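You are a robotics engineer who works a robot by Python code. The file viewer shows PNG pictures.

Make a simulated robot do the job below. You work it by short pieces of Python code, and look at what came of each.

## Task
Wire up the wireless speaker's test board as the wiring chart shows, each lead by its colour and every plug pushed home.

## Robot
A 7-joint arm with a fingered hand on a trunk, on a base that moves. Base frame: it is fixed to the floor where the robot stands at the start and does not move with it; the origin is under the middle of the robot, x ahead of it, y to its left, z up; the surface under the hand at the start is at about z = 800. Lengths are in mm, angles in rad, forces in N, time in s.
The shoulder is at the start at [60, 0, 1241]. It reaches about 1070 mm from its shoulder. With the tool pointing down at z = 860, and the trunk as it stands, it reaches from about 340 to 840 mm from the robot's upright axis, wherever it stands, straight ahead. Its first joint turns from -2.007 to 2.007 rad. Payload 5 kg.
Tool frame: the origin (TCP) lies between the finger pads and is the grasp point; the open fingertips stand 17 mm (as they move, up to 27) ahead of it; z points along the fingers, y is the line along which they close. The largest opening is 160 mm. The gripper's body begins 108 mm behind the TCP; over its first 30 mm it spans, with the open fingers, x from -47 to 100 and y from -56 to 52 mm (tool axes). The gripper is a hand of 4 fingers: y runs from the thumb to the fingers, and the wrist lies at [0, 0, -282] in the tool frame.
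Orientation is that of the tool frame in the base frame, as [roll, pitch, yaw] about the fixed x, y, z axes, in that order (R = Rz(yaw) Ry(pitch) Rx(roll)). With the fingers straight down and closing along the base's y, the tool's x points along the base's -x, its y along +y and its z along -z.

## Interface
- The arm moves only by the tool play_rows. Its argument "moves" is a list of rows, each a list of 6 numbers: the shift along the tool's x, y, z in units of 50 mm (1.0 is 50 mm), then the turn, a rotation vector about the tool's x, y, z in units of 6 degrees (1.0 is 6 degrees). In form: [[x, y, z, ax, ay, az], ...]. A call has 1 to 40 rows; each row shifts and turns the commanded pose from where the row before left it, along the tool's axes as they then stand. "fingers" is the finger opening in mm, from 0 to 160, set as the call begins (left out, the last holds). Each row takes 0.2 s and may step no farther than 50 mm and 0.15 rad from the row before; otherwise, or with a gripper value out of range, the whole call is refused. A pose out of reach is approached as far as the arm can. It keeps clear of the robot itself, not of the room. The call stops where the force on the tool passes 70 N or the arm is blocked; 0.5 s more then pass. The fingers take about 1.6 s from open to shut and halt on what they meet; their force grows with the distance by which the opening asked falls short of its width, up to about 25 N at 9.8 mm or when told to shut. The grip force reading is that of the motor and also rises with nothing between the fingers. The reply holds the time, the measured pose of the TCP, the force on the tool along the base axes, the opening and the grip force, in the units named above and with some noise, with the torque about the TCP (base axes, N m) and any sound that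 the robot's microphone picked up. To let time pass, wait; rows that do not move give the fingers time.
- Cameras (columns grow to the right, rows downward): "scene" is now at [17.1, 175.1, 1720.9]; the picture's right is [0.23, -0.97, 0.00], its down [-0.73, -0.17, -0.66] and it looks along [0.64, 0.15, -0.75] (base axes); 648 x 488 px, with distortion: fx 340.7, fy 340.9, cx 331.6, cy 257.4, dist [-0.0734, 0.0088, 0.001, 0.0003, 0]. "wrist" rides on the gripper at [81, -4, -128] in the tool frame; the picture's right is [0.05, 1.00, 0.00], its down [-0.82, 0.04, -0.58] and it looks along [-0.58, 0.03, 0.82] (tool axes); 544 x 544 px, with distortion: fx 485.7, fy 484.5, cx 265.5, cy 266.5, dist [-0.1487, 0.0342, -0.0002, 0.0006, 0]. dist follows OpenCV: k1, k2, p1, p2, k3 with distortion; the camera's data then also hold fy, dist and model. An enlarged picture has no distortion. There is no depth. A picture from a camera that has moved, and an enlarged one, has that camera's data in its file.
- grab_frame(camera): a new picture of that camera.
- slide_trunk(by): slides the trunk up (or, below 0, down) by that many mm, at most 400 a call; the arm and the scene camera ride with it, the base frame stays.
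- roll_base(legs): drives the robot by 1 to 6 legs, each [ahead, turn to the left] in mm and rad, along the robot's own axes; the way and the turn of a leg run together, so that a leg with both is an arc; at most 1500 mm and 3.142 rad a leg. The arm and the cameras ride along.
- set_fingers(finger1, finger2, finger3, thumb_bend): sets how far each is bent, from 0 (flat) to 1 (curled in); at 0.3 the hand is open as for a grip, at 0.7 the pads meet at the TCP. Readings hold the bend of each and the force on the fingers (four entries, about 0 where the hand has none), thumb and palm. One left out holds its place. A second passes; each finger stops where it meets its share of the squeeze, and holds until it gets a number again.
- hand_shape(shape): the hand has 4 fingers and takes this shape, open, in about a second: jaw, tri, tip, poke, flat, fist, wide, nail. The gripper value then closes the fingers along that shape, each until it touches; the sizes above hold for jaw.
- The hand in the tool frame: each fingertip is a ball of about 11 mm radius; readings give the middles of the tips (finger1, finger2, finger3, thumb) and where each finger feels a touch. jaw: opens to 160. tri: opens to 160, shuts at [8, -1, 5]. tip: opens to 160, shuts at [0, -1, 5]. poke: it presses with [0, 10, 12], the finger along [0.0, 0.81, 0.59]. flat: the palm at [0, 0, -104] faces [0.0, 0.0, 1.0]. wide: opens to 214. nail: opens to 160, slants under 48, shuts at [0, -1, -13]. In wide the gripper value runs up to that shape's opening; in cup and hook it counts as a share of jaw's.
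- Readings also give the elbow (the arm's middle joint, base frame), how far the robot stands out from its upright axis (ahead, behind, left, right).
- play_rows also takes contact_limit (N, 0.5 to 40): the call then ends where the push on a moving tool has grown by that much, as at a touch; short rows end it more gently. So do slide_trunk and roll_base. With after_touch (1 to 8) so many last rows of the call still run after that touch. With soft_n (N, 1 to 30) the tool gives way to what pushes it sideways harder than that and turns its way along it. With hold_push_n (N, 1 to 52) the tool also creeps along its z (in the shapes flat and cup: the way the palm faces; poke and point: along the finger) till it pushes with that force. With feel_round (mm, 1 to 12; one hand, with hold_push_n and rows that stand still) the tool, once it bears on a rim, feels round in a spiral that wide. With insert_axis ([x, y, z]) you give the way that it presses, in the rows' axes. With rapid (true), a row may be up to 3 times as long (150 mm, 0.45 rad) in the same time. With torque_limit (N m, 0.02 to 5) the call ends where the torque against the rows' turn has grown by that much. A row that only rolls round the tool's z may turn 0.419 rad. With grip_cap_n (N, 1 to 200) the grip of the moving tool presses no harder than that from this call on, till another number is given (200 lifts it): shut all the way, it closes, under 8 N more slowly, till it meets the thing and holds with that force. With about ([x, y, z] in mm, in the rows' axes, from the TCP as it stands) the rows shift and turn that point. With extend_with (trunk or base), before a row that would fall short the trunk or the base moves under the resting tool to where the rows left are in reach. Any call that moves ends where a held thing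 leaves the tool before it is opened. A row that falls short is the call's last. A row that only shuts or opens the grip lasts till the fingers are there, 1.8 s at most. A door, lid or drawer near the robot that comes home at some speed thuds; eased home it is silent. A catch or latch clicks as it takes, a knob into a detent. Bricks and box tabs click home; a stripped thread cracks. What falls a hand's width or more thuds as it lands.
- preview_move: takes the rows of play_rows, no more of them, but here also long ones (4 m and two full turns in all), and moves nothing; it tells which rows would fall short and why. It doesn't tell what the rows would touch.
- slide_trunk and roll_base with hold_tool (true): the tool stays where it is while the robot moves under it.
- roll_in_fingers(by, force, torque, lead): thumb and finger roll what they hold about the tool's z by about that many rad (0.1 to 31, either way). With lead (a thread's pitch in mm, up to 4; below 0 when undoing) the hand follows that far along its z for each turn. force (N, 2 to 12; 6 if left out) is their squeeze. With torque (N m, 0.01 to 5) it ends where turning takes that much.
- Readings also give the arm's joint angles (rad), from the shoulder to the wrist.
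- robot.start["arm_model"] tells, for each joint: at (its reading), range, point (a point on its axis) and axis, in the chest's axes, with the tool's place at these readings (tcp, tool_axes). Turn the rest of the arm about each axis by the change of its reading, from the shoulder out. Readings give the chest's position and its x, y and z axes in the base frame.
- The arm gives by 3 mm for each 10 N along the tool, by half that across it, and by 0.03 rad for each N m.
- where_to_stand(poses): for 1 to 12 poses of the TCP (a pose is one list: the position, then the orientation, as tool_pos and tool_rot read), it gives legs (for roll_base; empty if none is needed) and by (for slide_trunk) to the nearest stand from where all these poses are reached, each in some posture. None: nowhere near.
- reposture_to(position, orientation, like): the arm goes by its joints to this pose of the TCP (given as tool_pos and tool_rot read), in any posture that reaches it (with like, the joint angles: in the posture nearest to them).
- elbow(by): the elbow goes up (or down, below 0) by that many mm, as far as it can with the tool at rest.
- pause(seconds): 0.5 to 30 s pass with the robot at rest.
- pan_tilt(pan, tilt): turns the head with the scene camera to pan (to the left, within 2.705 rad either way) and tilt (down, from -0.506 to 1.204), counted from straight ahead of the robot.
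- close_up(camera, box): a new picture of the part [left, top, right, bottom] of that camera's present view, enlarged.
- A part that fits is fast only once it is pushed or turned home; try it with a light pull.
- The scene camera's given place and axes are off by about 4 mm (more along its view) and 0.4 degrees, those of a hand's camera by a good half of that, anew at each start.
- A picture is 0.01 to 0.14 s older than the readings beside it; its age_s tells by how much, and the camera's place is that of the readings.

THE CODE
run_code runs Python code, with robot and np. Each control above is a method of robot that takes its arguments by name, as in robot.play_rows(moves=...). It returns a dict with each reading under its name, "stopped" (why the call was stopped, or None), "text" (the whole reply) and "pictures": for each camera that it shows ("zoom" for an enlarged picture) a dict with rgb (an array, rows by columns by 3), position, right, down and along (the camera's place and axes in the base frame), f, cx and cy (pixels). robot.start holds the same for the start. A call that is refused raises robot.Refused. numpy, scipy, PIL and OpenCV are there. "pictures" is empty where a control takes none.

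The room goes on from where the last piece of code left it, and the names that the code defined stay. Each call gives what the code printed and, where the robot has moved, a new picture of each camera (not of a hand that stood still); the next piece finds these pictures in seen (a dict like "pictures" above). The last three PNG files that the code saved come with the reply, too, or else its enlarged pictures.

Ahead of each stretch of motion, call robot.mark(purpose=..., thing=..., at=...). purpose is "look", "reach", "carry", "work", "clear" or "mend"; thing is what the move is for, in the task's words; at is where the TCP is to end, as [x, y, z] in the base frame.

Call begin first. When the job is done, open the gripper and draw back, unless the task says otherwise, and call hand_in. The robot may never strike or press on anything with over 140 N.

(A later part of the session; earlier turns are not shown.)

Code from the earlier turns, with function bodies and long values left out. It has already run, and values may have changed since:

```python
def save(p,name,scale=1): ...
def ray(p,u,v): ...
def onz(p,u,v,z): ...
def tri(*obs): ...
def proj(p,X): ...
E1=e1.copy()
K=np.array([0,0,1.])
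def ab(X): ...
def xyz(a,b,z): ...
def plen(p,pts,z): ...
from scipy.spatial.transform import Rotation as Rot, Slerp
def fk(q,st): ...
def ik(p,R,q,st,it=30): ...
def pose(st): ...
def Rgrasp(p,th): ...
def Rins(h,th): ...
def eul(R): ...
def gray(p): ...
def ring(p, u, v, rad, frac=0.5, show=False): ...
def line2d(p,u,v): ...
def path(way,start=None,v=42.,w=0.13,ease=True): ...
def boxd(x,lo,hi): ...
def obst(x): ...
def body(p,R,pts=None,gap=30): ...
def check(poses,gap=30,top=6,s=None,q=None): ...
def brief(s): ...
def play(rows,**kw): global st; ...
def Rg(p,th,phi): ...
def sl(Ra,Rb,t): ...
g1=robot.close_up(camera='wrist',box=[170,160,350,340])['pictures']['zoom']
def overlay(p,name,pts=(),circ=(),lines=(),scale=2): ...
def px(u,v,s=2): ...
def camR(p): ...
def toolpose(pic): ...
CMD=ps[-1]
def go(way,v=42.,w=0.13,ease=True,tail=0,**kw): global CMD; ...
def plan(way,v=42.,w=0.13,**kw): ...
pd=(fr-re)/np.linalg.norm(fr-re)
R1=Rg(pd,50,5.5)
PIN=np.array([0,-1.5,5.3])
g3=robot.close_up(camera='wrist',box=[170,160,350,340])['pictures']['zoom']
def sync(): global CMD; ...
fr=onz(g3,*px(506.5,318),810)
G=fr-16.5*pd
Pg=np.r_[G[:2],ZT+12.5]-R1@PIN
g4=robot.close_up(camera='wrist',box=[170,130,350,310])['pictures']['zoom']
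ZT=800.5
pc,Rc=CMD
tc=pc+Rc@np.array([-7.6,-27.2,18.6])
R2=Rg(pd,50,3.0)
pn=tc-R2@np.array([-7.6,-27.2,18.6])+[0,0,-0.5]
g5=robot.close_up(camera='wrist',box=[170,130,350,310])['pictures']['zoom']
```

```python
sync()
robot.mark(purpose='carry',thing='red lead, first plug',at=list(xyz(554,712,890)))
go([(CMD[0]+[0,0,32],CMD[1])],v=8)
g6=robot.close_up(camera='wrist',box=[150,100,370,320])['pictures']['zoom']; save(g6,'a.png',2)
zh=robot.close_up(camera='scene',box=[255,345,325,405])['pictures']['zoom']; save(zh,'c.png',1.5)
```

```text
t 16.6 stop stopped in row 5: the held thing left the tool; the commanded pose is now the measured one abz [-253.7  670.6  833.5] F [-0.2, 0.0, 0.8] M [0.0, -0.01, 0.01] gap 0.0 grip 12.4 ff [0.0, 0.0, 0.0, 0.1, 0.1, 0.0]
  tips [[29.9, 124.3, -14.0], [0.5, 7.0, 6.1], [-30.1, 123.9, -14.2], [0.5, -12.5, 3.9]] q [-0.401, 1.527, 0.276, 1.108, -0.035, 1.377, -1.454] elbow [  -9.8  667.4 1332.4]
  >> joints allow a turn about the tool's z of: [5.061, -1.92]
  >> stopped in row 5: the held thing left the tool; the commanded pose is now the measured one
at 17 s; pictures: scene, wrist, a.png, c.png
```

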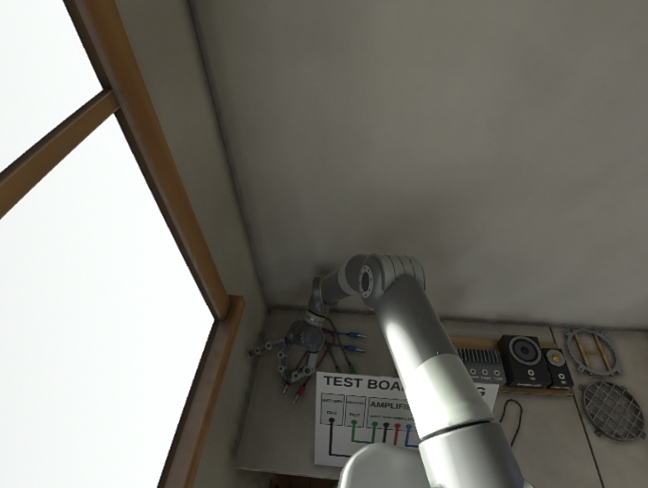

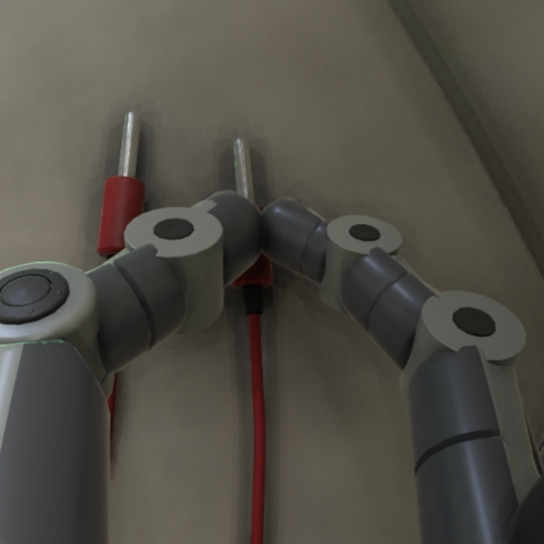

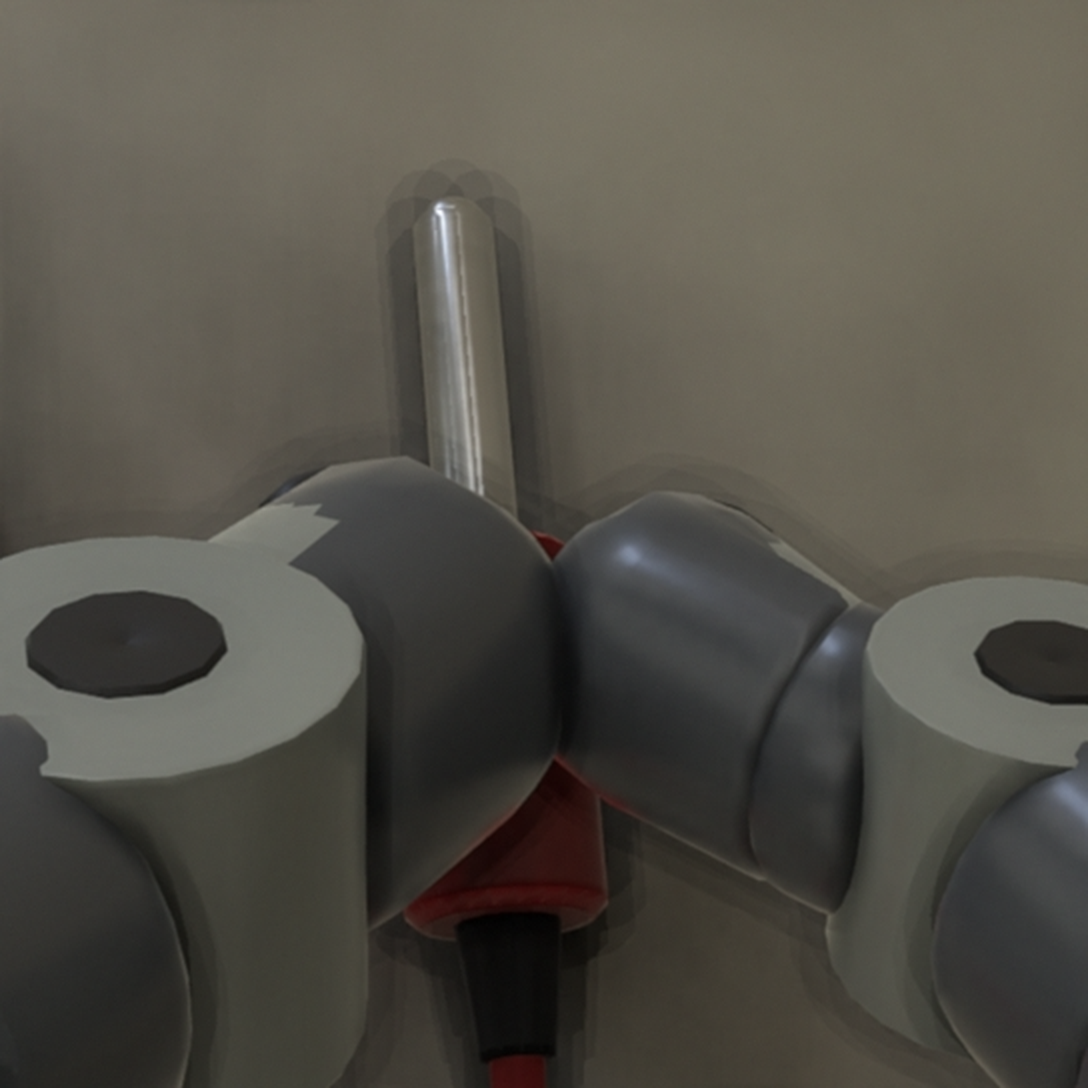

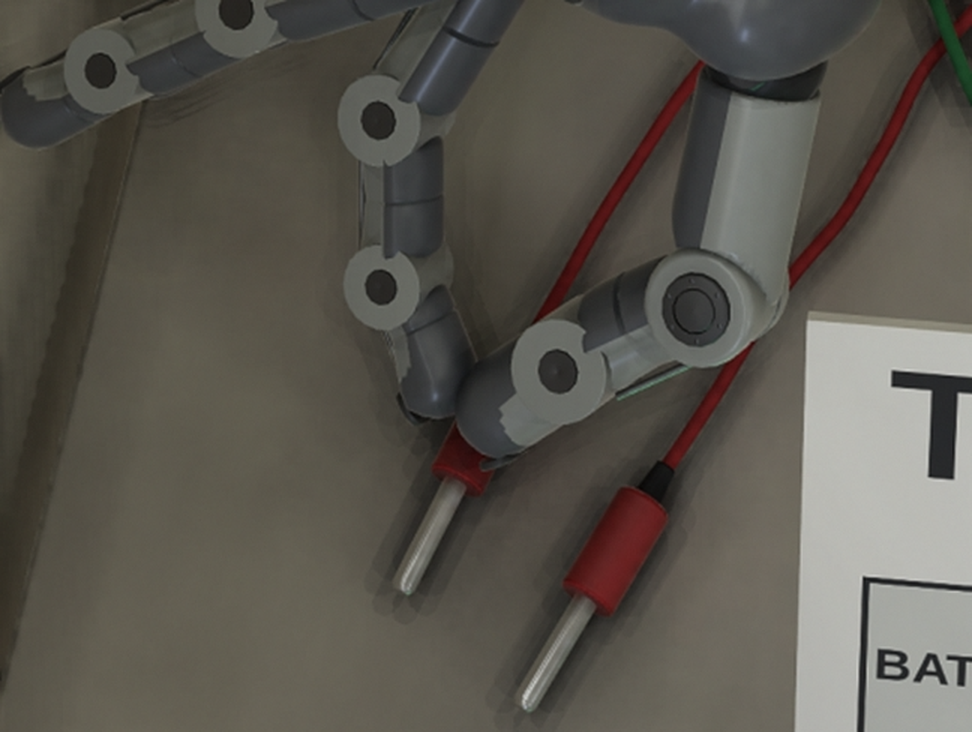

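```python
sync()
robot.mark(purpose='mend',thing='red lead, first plug',at=list(CMD[0]))
R3=Rg(pd,47,7.5)
go([(CMD[0]+[0,0,14]+pd*12,R3)],v=20)
st=robot.hand_shape(shape='nail');brief(st)
play([[0]*6]*2,fingers=26)
g7=robot.close_up(camera='wrist',box=[130,130,400,400])['pictures']['zoom']
p,R=toolpose(g7);T=np.array(st['fingertips'])
overlay(g7,'b.png',circ=[(p+R@T[1],11),(p+R@T[3],11)])
zh=robot.close_up(camera='scene',box=[255,345,325,405])['pictures']['zoom']; save(zh,'c.png',1.5)
```

```text
t 17.3 stop None abz [-257.8  659.7  847.2] F [-0.4, -0.4, 0.3] M [-0.03, 0.02, -0.01] gap 0.0 grip 24.6 ff [0.0, 0.0, 0.0, 0.0, 0.0, 0.0]
  tips [[29.9, 109.3, -2.0], [-0.3, 5.0, 5.8], [-30.3, 110.9, -3.8], [0.0, -9.3, 3.5]] q [-0.368, 1.435, 0.309, 1.281, 0.03, 1.199, -1.461] elbow [   1.7  673.8 1367. ]
  >> joints allow a turn about the tool's z of: [5.236, -1.92]
t 18.2 stop None abz [-257.3  659.7  846.9] F [0.2, -1.1, -0.5] M [0.03, 0.0, -0.01] gap 159.2 grip 0.0 ff [1.3, 0.0, 0.1, 0.0, 0.1, 0.1]
  tips [[29.8, 123.3, -12.9], [-0.2, 86.8, 6.9], [-29.4, 122.4, -12.7], [-0.6, -82.7, 7.9]] q [-0.37, 1.438, 0.309, 1.278, 0.028, 1.204, -1.461] elbow [   1.7  673.8 1367. ]
  >> touch: [[36.9, 135.3, -11.3], -, -, -]
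t 21.3 stop None abz [-257.7  659.6  847.1] F [0.4, -0.3, -0.7] M [-0.01, 0.01, 0.01] gap 23.6 grip 0.1 ff [0.0, 0.1, 0.0, 0.0, 0.0, 0.0]
  tips [[30.1, 118.6, -10.8], [-0.5, 21.5, -12.0], [-30.4, 120.3, -11.1], [0.0, -24.1, -15.6]] q [-0.37, 1.438, 0.309, 1.278, 0.028, 1.204, -1.461] elbow [   1.7  673.8 1367. ]
  >> mean force: [0.6, -1.0, -0.29]
  >> joints allow a turn about the tool's z of: [5.236, -1.92]
at 21 s; pictures: scene, wrist, b.png, c.png
```

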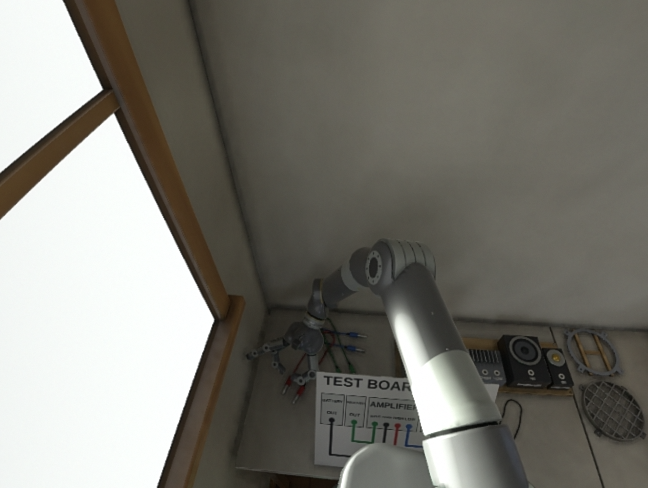

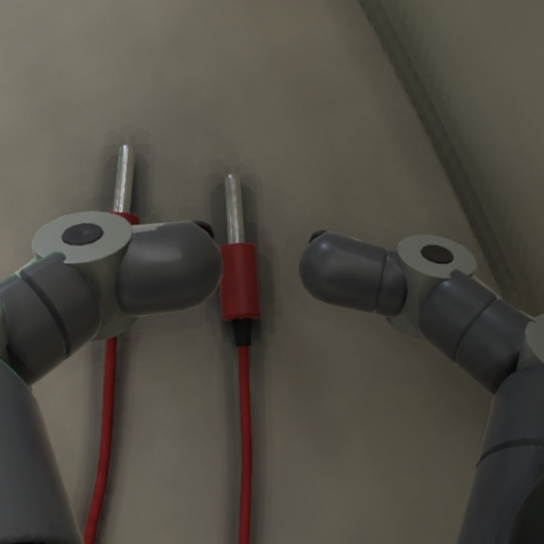

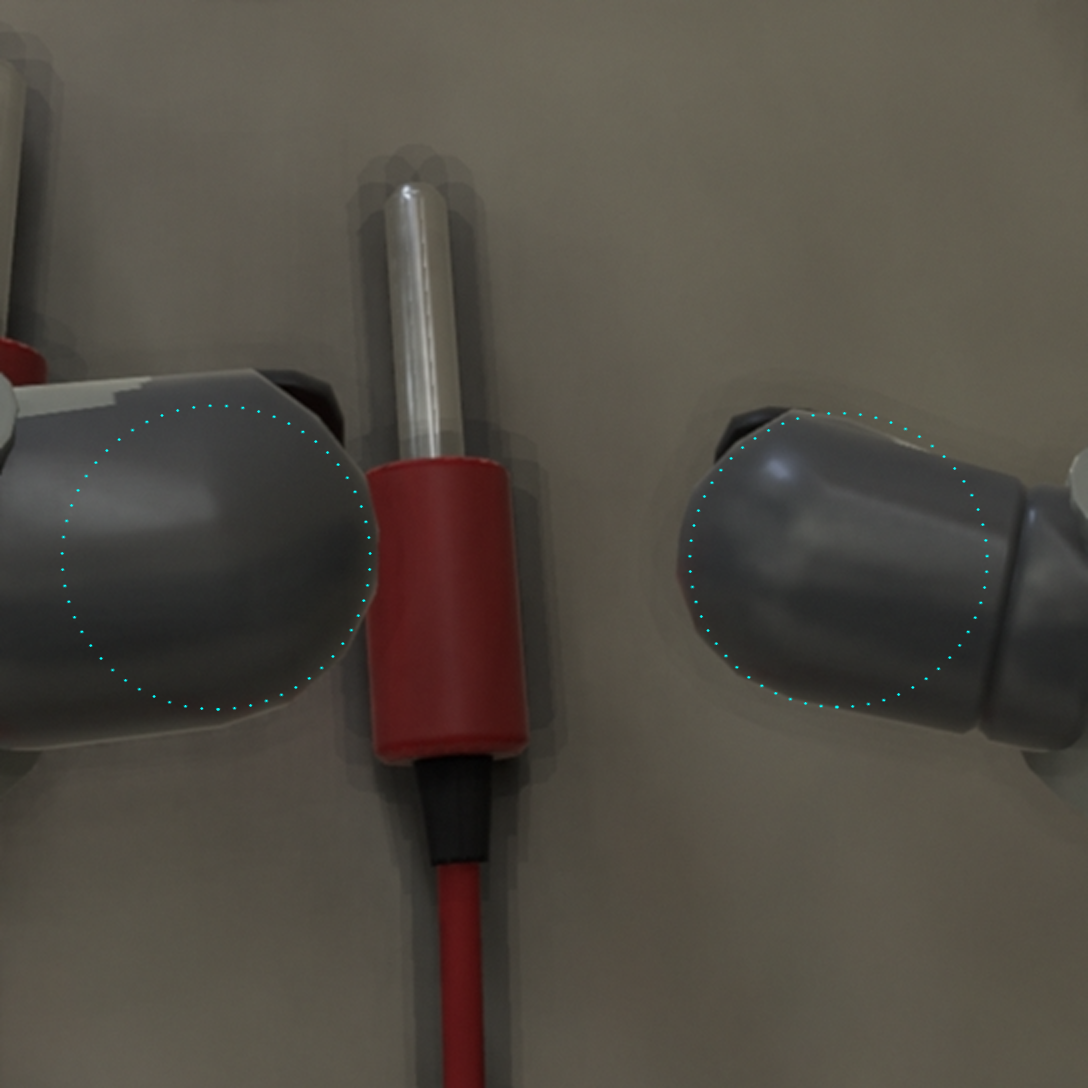

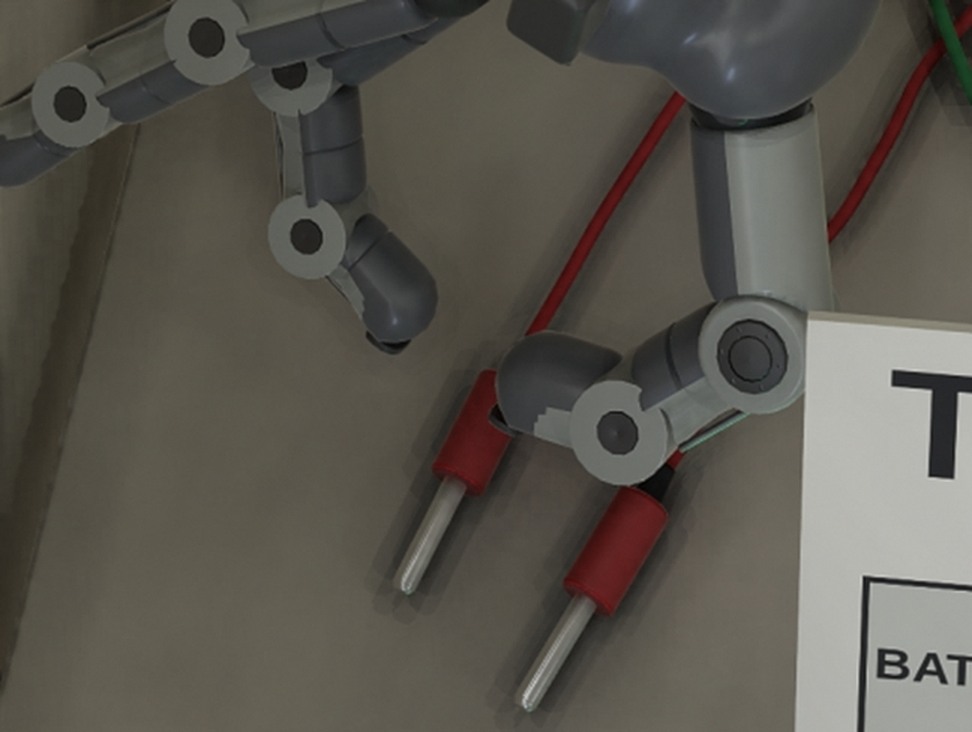

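```python
sync();pc,Rc=CMD
print('wall touch',ab(pc+Rc@np.array([36.9,135.3,-11.3])))
PINN=np.array([0,-1.3,-13.8])
s=1/1.5
# red plugs from the last scene zoom, offset fixed by the wrist view of the left one
f1w=onz(g7,*px(437,470),808);r1w=onz(g7,*px(452,745),808)
f1s=onz(zh,459*s,478*s,808);off=f1w-f1s;print(ab(f1w),ab(off),np.degrees(np.arctan2(*(f1w-r1w)[1::-1])))
f2=onz(zh,589*s,598*s,808)+off;r2=onz(zh,646*s,500*s,808)+off;pd2=(f2-r2)/np.linalg.norm(f2-r2);print(ab(f2),np.degrees(np.arctan2(pd2[1],pd2[0])))
R4=Rg(pd2,47,8.5);G=f2-19*pd2;Pg=np.r_[G[:2],ZT+16]-R4@PINN
plan([(Pg+[0,0,24],R4)])
go([(Pg+[0,0,24],R4)],v=20)
g8=robot.close_up(camera='wrist',box=[170,150,370,350])['pictures']['zoom']; save(g8,'a.png',2)
```

```text
wall touch [-384.9  696.3  898.6]
[-257.8  650.   808. ] [-8.3 -1.1  0. ] -164.34532767178845
[-220.1  623.5  808. ] -168.58273686267327
2 rows; ikerr 0.0 q [-0.3, 1.43, 0.31, 1.4, 0.04, 1.11, -1.53] elbow [  24.2  678.2 1366.3]
   [((13.3, 1), ('th', 'table')), ((15.8, 0), ('f1', 'left')), ((20.0, 1), ('f2', 'table')), ((24.3, 1), ('f3', 'table')), ((26.4, 0), ('f3', 'left')), ((34.6, 1), ('thm', 'table'))]
t 22.5 stop None abz [-218.1  632.   832.9] F [-0.4, -0.1, -0.1] M [0.04, 0.01, 0.0] gap 25.7 grip 0.0 ff [0.0, 0.1, 0.0, 0.1, 0.0, 0.0]
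  tips [[29.9, 124.0, -14.8], [0.7, 23.2, -11.9], [-29.4, 123.7, -15.1], [0.2, -25.8, -13.8]] q [-0.297, 1.433, 0.312, 1.395, 0.028, 1.121, -1.531] elbow [  28.1  676.9 1364.8]
  >> joints allow a turn about the tool's z of: [5.411, -1.92]
at 22 s; pictures: scene, wrist, a.png
```

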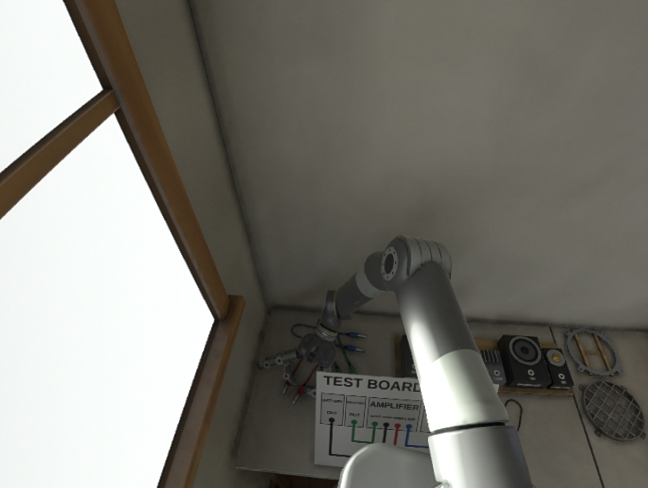

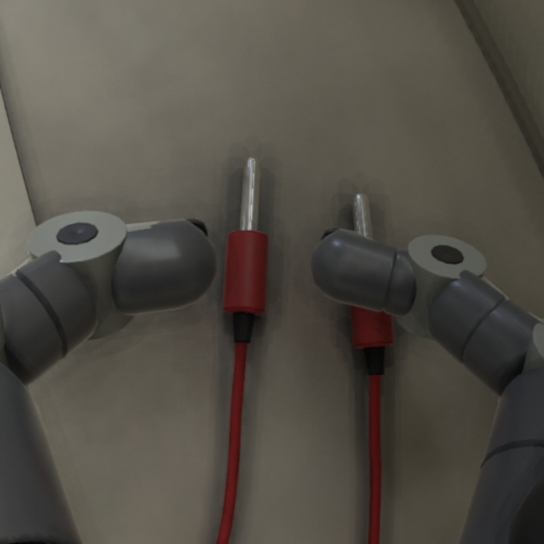

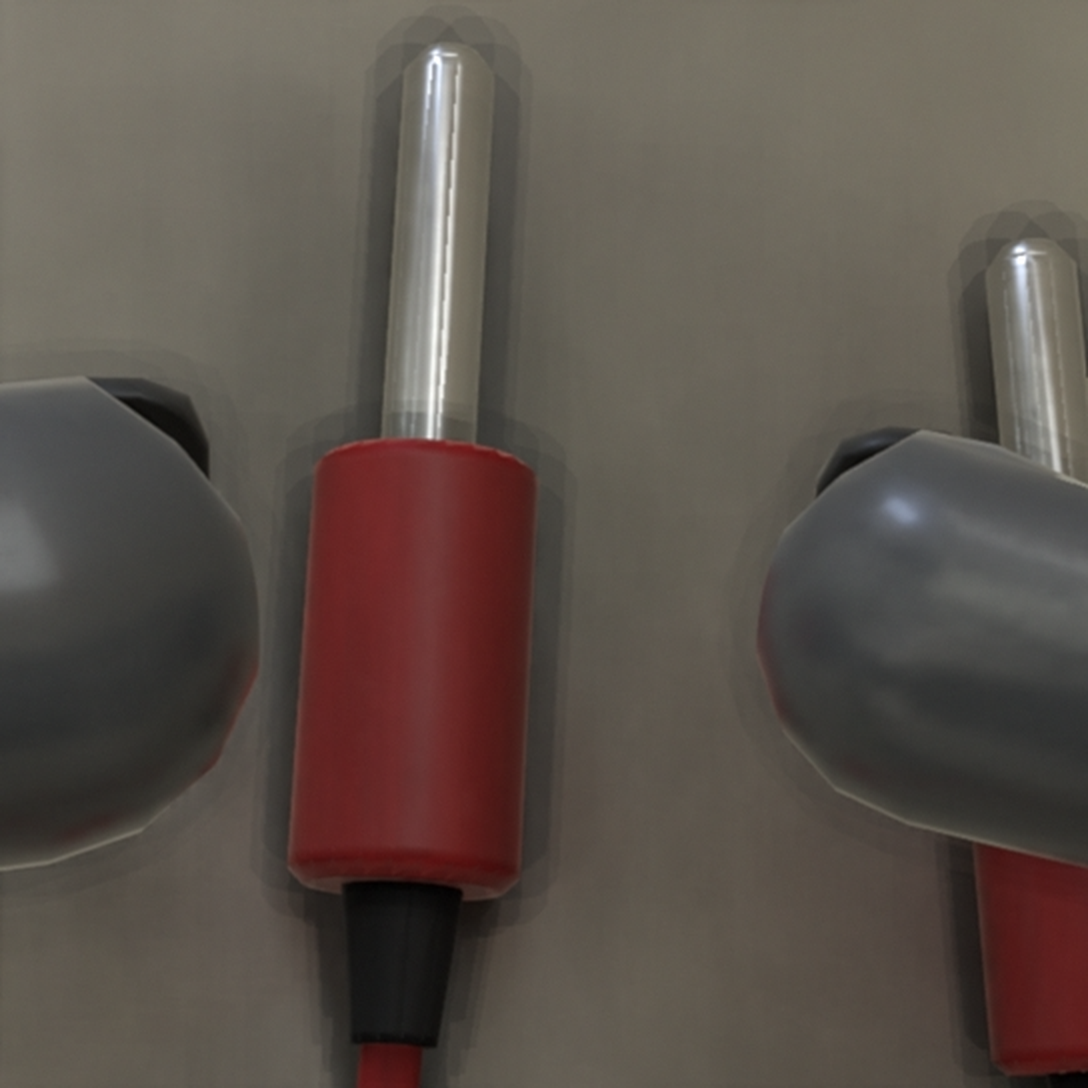

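```python
sync()
def seat(th,d): return PINN+d*np.array([-np.sin(np.radians(th)),0,np.cos(np.radians(th))])
f2=onz(g8,*px(426,471),808);r2=onz(g8,*px(404,872),808);tp=onz(g8,*px(450,42),808);pd2=(tp-r2)/np.linalg.norm(tp-r2);print(ab(f2),np.linalg.norm(f2-r2),np.linalg.norm(tp-f2),np.degrees(np.arctan2(pd2[1],pd2[0])))
R4=Rg(pd2,47,8.5);Pg=f2-18*pd2-R4@seat(47,8.3)
go([(Pg+[0,0,5],R4)],v=12)
go([(Pg+[0,0,-7],R4)],v=1.7,ease=False,contact_limit=3)
print(ab(sync()[0]),ab(Pg))
g9=robot.close_up(camera='wrist',box=[170,150,370,350])['pictures']['zoom']; save(g9,'a.png',2)
```

```text
[-220.6  624.2  808. ] 27.2928982055261 31.307898647407686 -169.3535949039748
t 23.5 stop None abz [-216.9  632.3  811.5] F [-0.2, -0.8, 0.0] M [-0.01, -0.01, 0.01] gap 25.7 grip 0.0 ff [0.0, 0.1, 0.0, 0.0, 0.0, 0.1]
  tips [[29.9, 124.0, -14.8], [0.7, 23.2, -11.9], [-29.4, 123.7, -15.1], [0.2, -25.8, -13.8]] q [-0.3, 1.473, 0.309, 1.37, 0.037, 1.091, -1.522] elbow [  26.5  678.4 1350.3]
  >> joints allow a turn about the tool's z of: [5.411, -1.92]
t 24.9 stop stopped in row 5: the force on the tool changed by as much as was asked; the commanded pose now lies on the row's line, as far along as the tool got abz [-218.4  633.4  808. ] F [0.8, 0.8, 1.0] M [-0.04, -0.02, 0.01] gap 26.0 grip 0.0 ff [0.0, 0.0, 0.1, 0.0, 1.0, 0.0]
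  tips [[29.9, 124.0, -14.8], [0.7, 23.2, -11.9], [-29.4, 123.7, -15.1], [0.2, -25.8, -13.8]] q [-0.304, 1.484, 0.307, 1.358, 0.033, 1.093, -1.52] elbow [  25.6  682.  1343.7]
  >> touch: [-, -, -, [-8.0, -26.6, -2.0]]
  >> joints allow a turn about the tool's z of: [5.411, -1.92]
  >> stopped in row 5: the force on the tool changed by as much as was asked; the commanded pose now lies on the row's line, as far along as the tool got
[-218.9  631.1  806.6] [-218.8  632.1  807.1]
at 25 s; pictures: scene, wrist, a.png
```

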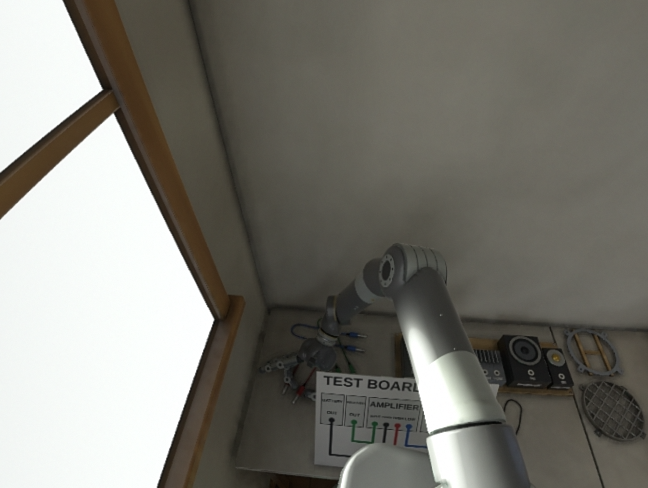

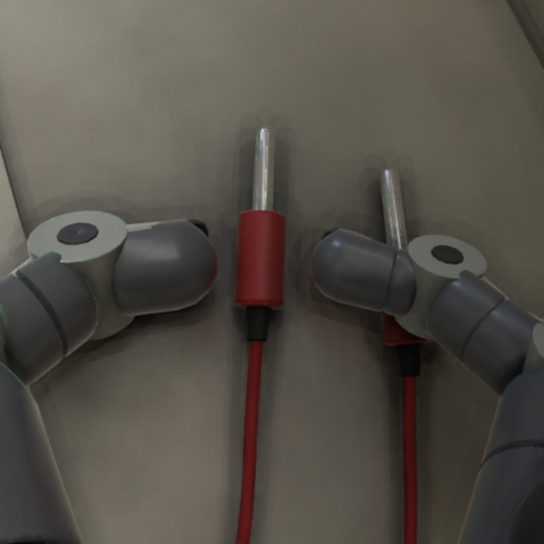

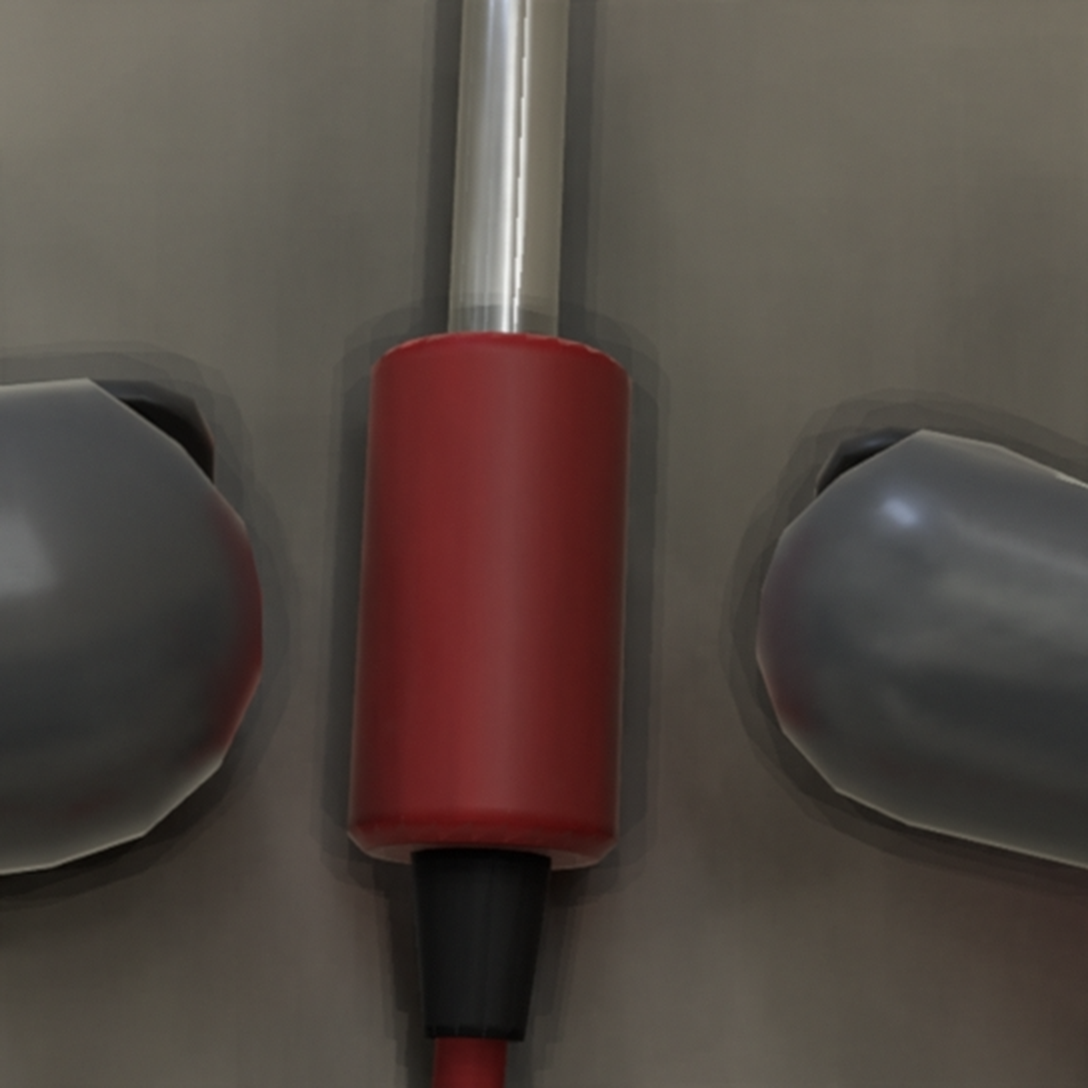

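```python
play([[0]*6]*3,fingers=0,grip_cap_n=6)
g10=robot.close_up(camera='wrist',box=[170,150,370,350])['pictures']['zoom']; save(g10,'a.png',2)
```

```text
t 27.0 stop None abz [-218.   632.8  807.8] F [0.9, 1.8, 3.4] M [0.43, -0.02, -0.04] gap 6.1 grip 5.9 ff [0.0, 4.6, 3.4, 0.0, 4.5, 0.1]
  tips [[30.2, 103.7, 1.5], [0.4, 11.8, -12.2], [-30.0, 114.2, -5.6], [-0.7, -18.7, -14.1]] q [-0.297, 1.482, 0.312, 1.365, 0.038, 1.082, -1.529] elbow [  28.2  678.6 1346.4]
  >> mean force: [0.18, 0.46, 1.1]
  >> touch: [-, [-2.7, 4.7, -4.4], [-36.4, 112.1, 0.1], [-3.2, -8.2, -4.3]]
  >> joints allow a turn about the tool's z of: [5.411, -1.92]
at 27 s; pictures: scene, wrist, a.png
```

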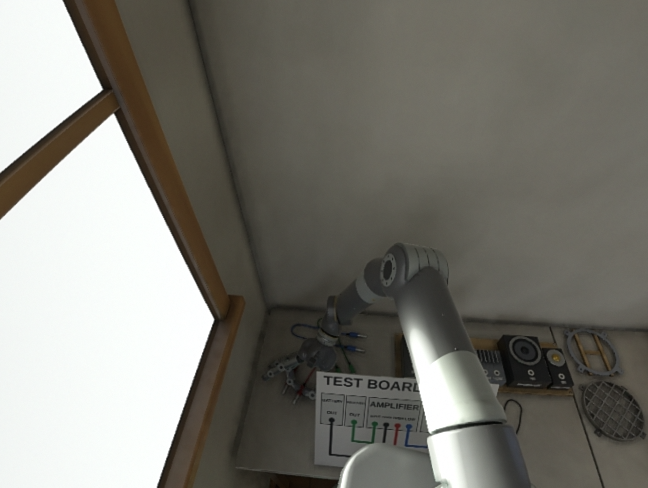

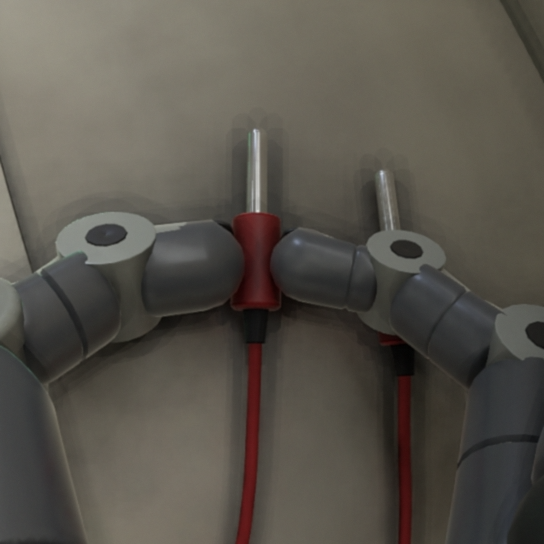

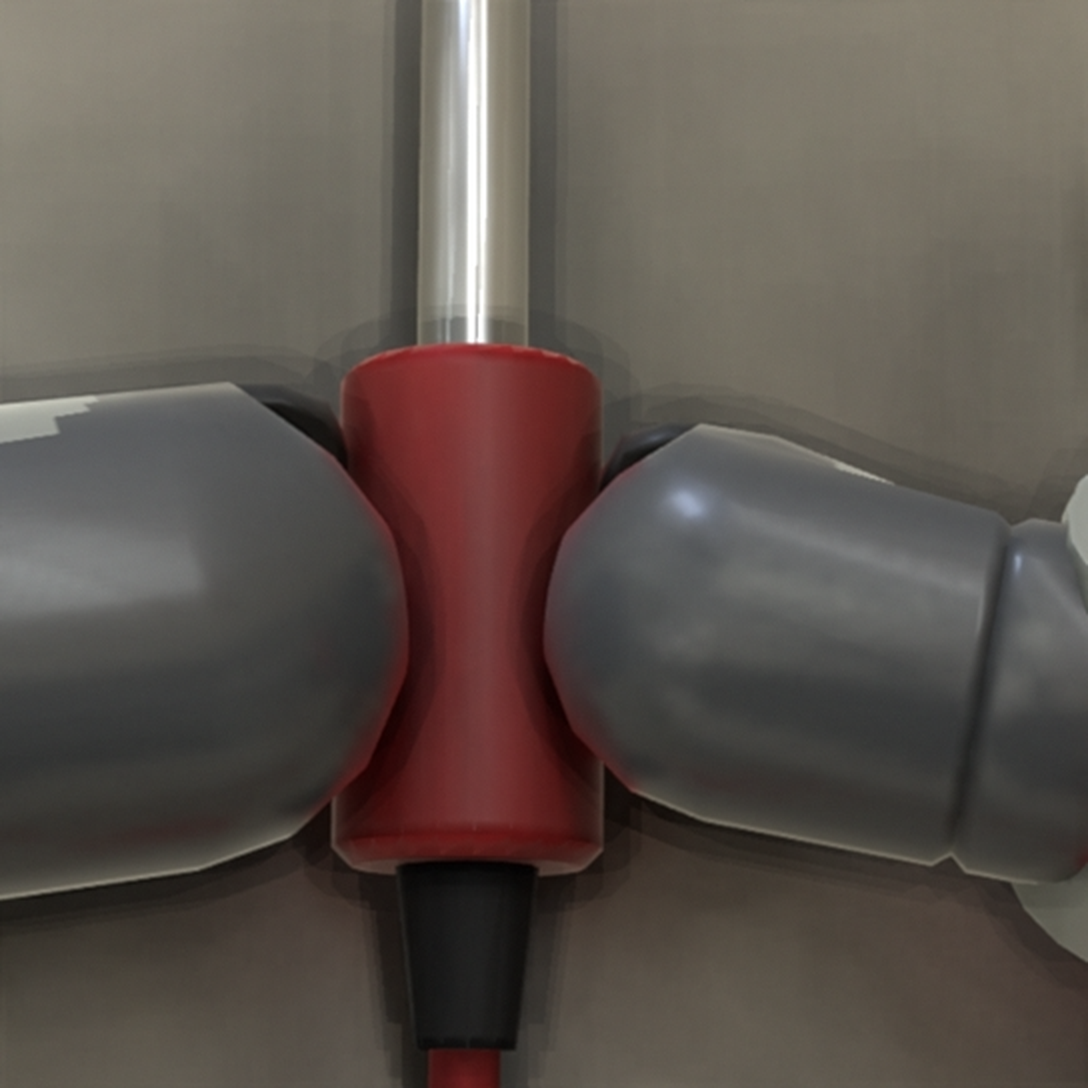

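```python
sync();P4=CMD[0].copy()
side=np.cross(K,pd2);side*=np.sign(side@E1)
robot.mark(purpose='carry',thing='red lead, second plug, out of the way',at=list(P4+side*32))
go([(P4+[0,0,10],R4),(P4+side*16+[0,0,20],R4)],v=7)
g11=robot.close_up(camera='wrist',box=[170,150,370,350])['pictures']['zoom']; save(g11,'a.png',2)
zh=robot.close_up(camera='scene',box=[265,350,335,410])['pictures']['zoom']; save(zh,'c.png',1.5)
```

```text
t 28.6 stop None abz [-202.5  626.1  828.2] F [-0.4, -0.4, -0.2] M [0.03, 0.0, 0.0] gap 5.9 grip 3.1 ff [0.1, 2.3, 0.1, 0.0, 2.3, 0.0]
  tips [[31.0, 108.6, -3.1], [0.0, 11.7, -11.2], [-30.2, 110.5, -4.5], [-0.7, -18.7, -14.1]] q [-0.269, 1.428, 0.311, 1.442, 0.033, 1.082, -1.529] elbow [  38.4  679.6 1365.6]
  >> touch: [-, [-4.2, 5.2, -3.8], -, [-2.7, -9.5, -2.9]]
  >> joints allow a turn about the tool's z of: [5.411, -1.92]
at 29 s; pictures: scene, wrist, a.png, c.png
```

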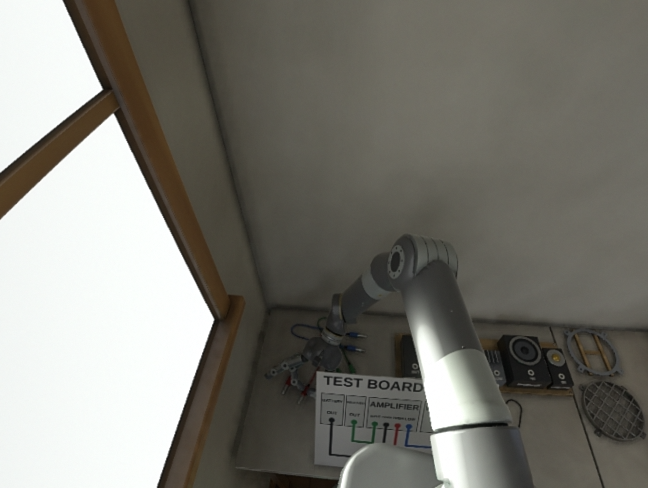

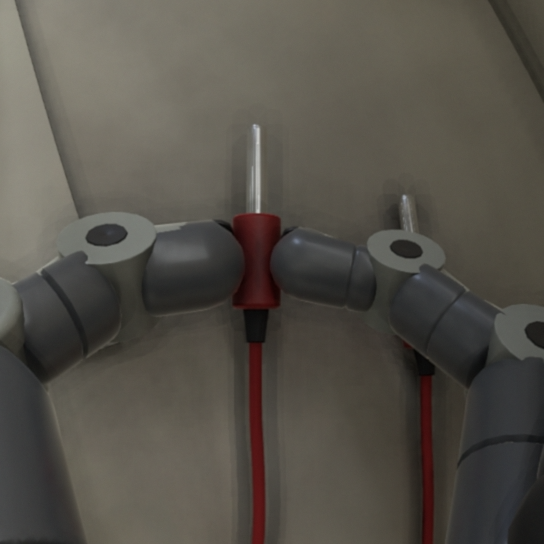

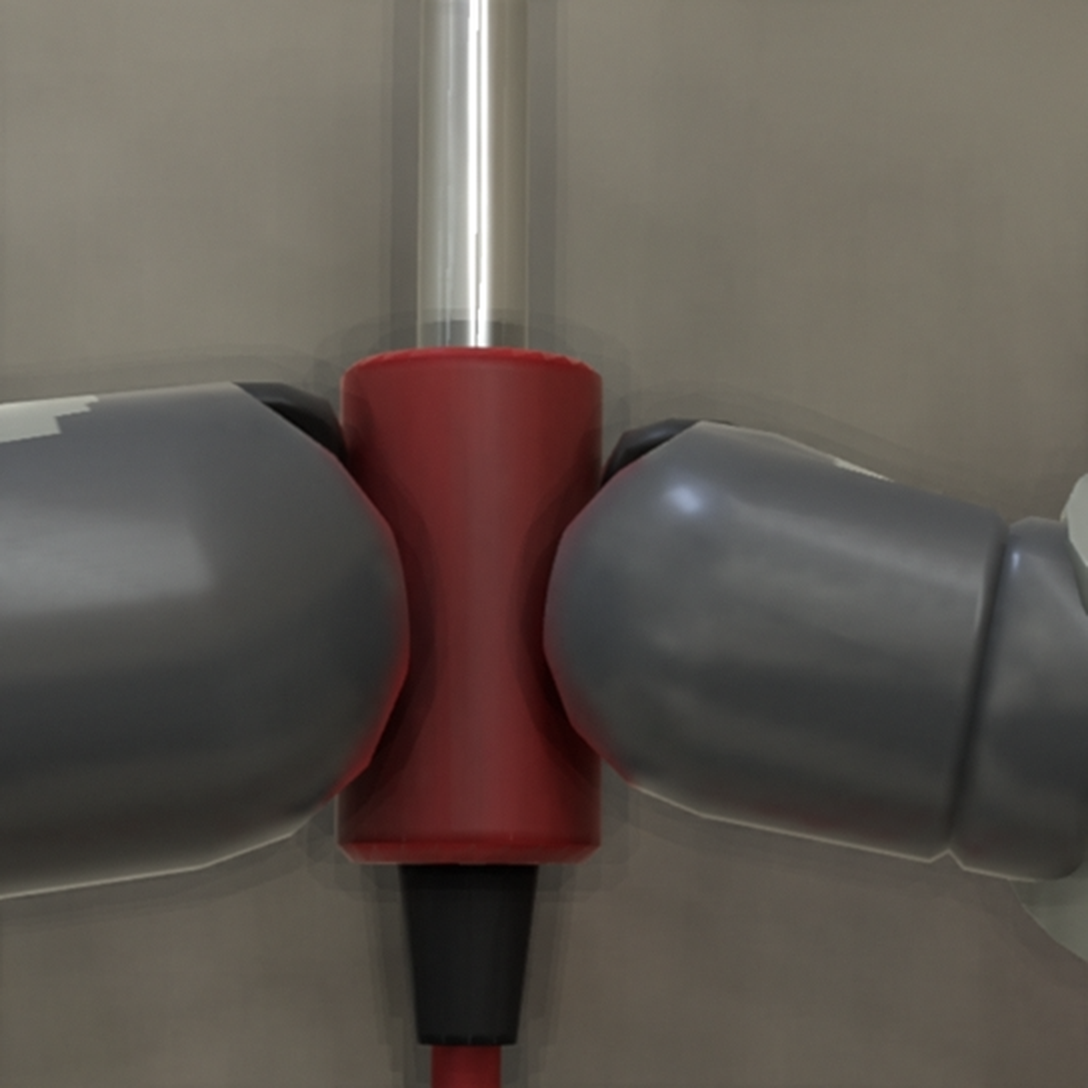

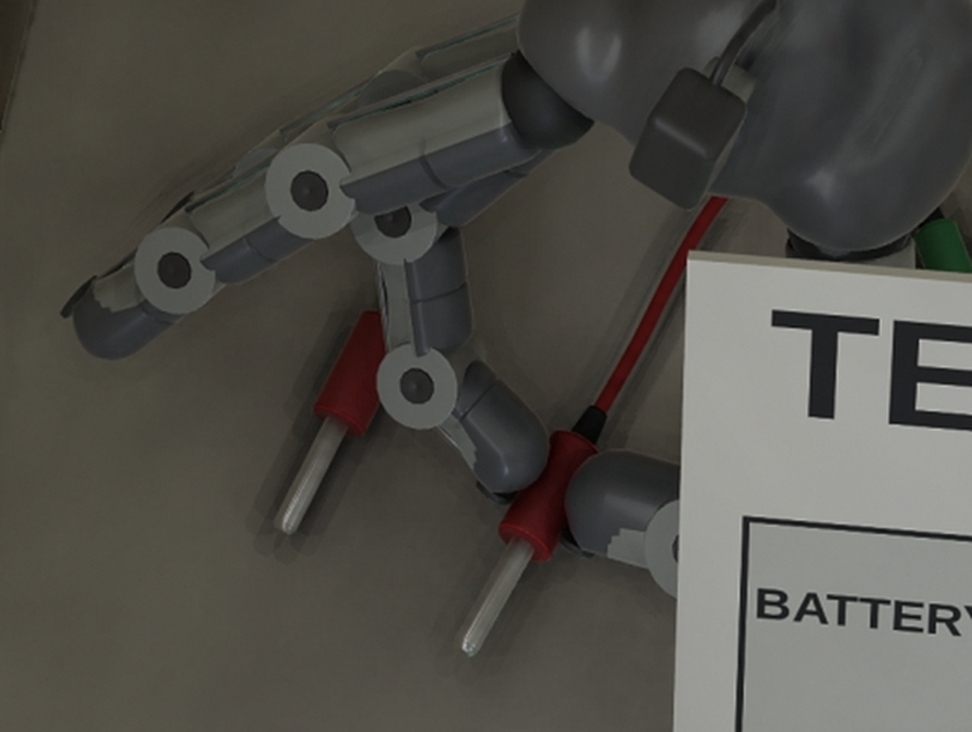

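```python
sync()
go([(P4+side*32+[0,0,12],R4)],v=7,tail=4,fingers=0,grip_cap_n=16)
g12=robot.close_up(camera='wrist',box=[170,150,370,350])['pictures']['zoom']; save(g12,'a.png',2)
```

```text
t 30.3 stop None abz [-190.3  620.6  822.3] F [0.1, -0.3, 0.0] M [-0.02, -0.01, 0.01] gap 5.0 grip 7.7 ff [0.0, 6.3, 0.0, 0.1, 6.2, 0.1]
  tips [[30.1, 95.1, 4.9], [0.0, 11.7, -11.2], [-29.6, 95.1, 3.9], [-0.7, -18.7, -14.1]] q [-0.251, 1.433, 0.304, 1.456, 0.024, 1.073, -1.545] elbow [  44.   679.1 1364.7]
  >> mean force: [0.03, -0.01, -0.14]
  >> touch: [-, [-3.4, 4.9, -2.8], -, [-3.5, -8.9, -2.4]]
  >> joints allow a turn about the tool's z of: [5.411, -1.92]
at 30 s; pictures: scene, wrist, a.png
```

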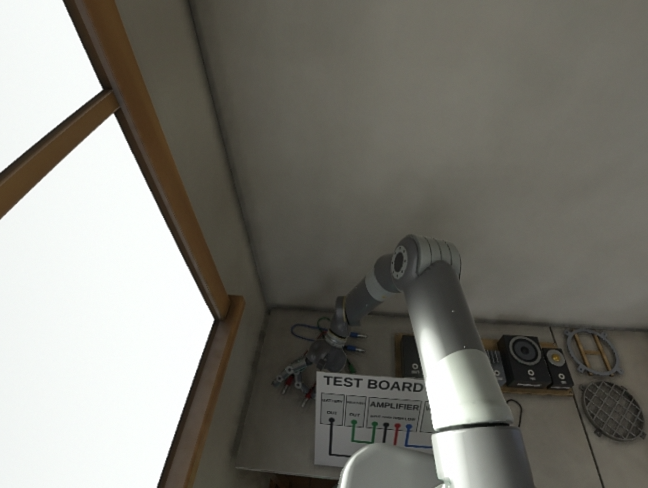

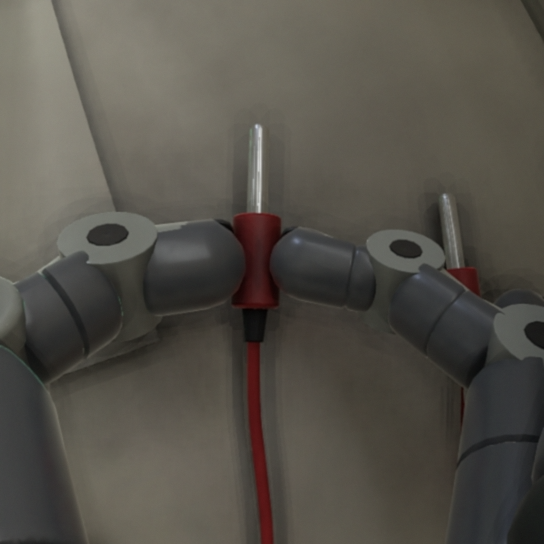

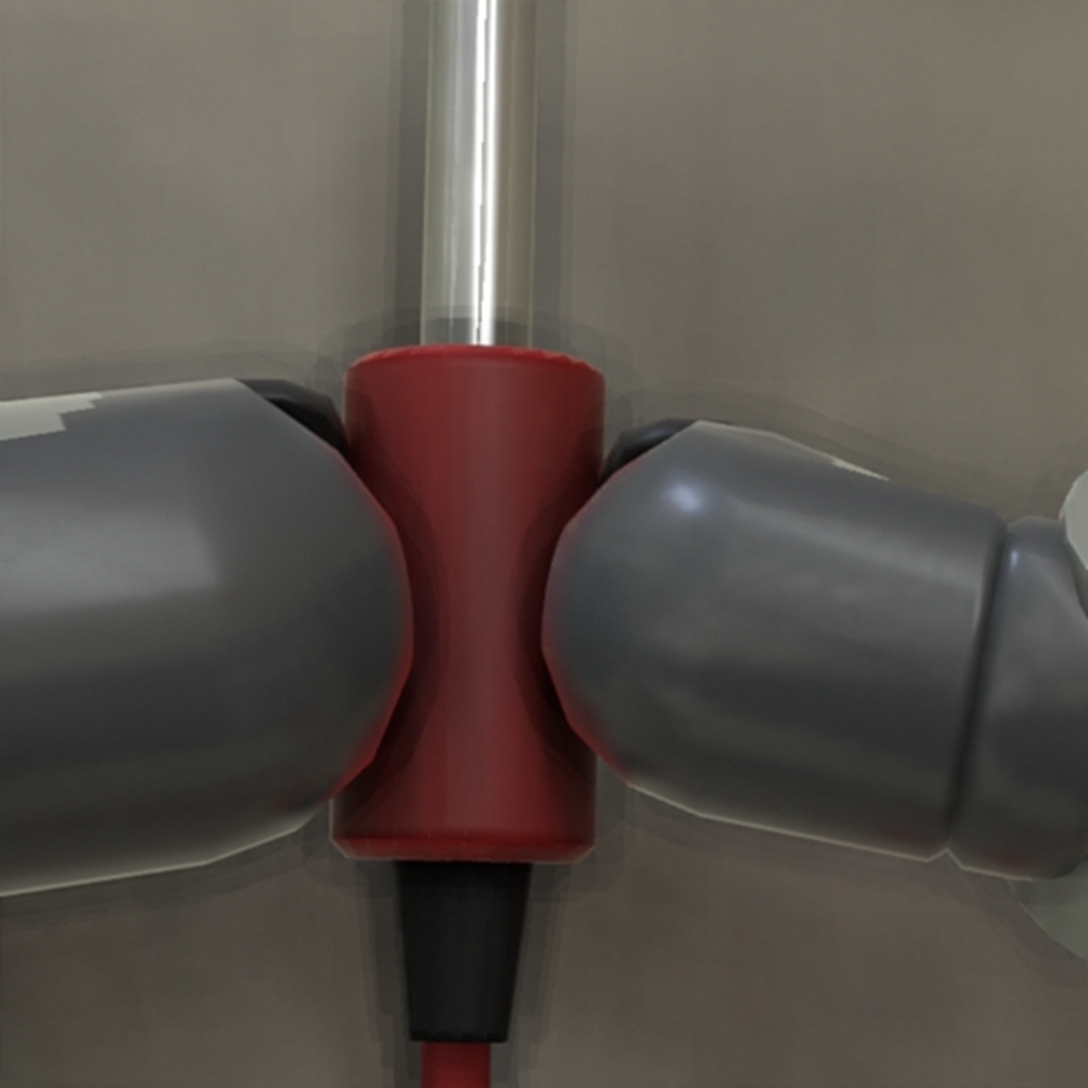

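```python
st=robot.pause(seconds=2.0);brief(st)
g13=robot.close_up(camera='wrist',box=[170,150,370,350])['pictures']['zoom']; save(g13,'a.png',2)
g14=robot.close_up(camera='wrist',box=[135,110,375,350])['pictures']['zoom']; save(g14,'b.png',2)
```

```text
t 32.3 stop None abz [-190.4  620.5  822.2] F [-0.1, -0.1, -0.3] M [0.01, -0.02, -0.02] gap 5.0 grip 7.7 ff [0.1, 6.4, 0.0, 0.0, 6.2, 0.0]
  tips [[30.1, 95.1, 4.9], [0.0, 11.7, -11.2], [-29.6, 95.1, 3.9], [-0.7, -18.7, -14.1]] q [-0.251, 1.433, 0.304, 1.456, 0.024, 1.073, -1.545] elbow [  44.   679.1 1364.7]
  >> mean force: [0.16, -0.17, -0.3]
  >> touch: [-, [-2.8, 5.1, -2.8], -, [-3.0, -9.0, -1.7]]
at 32 s; pictures: scene, wrist, a.png, b.png
```

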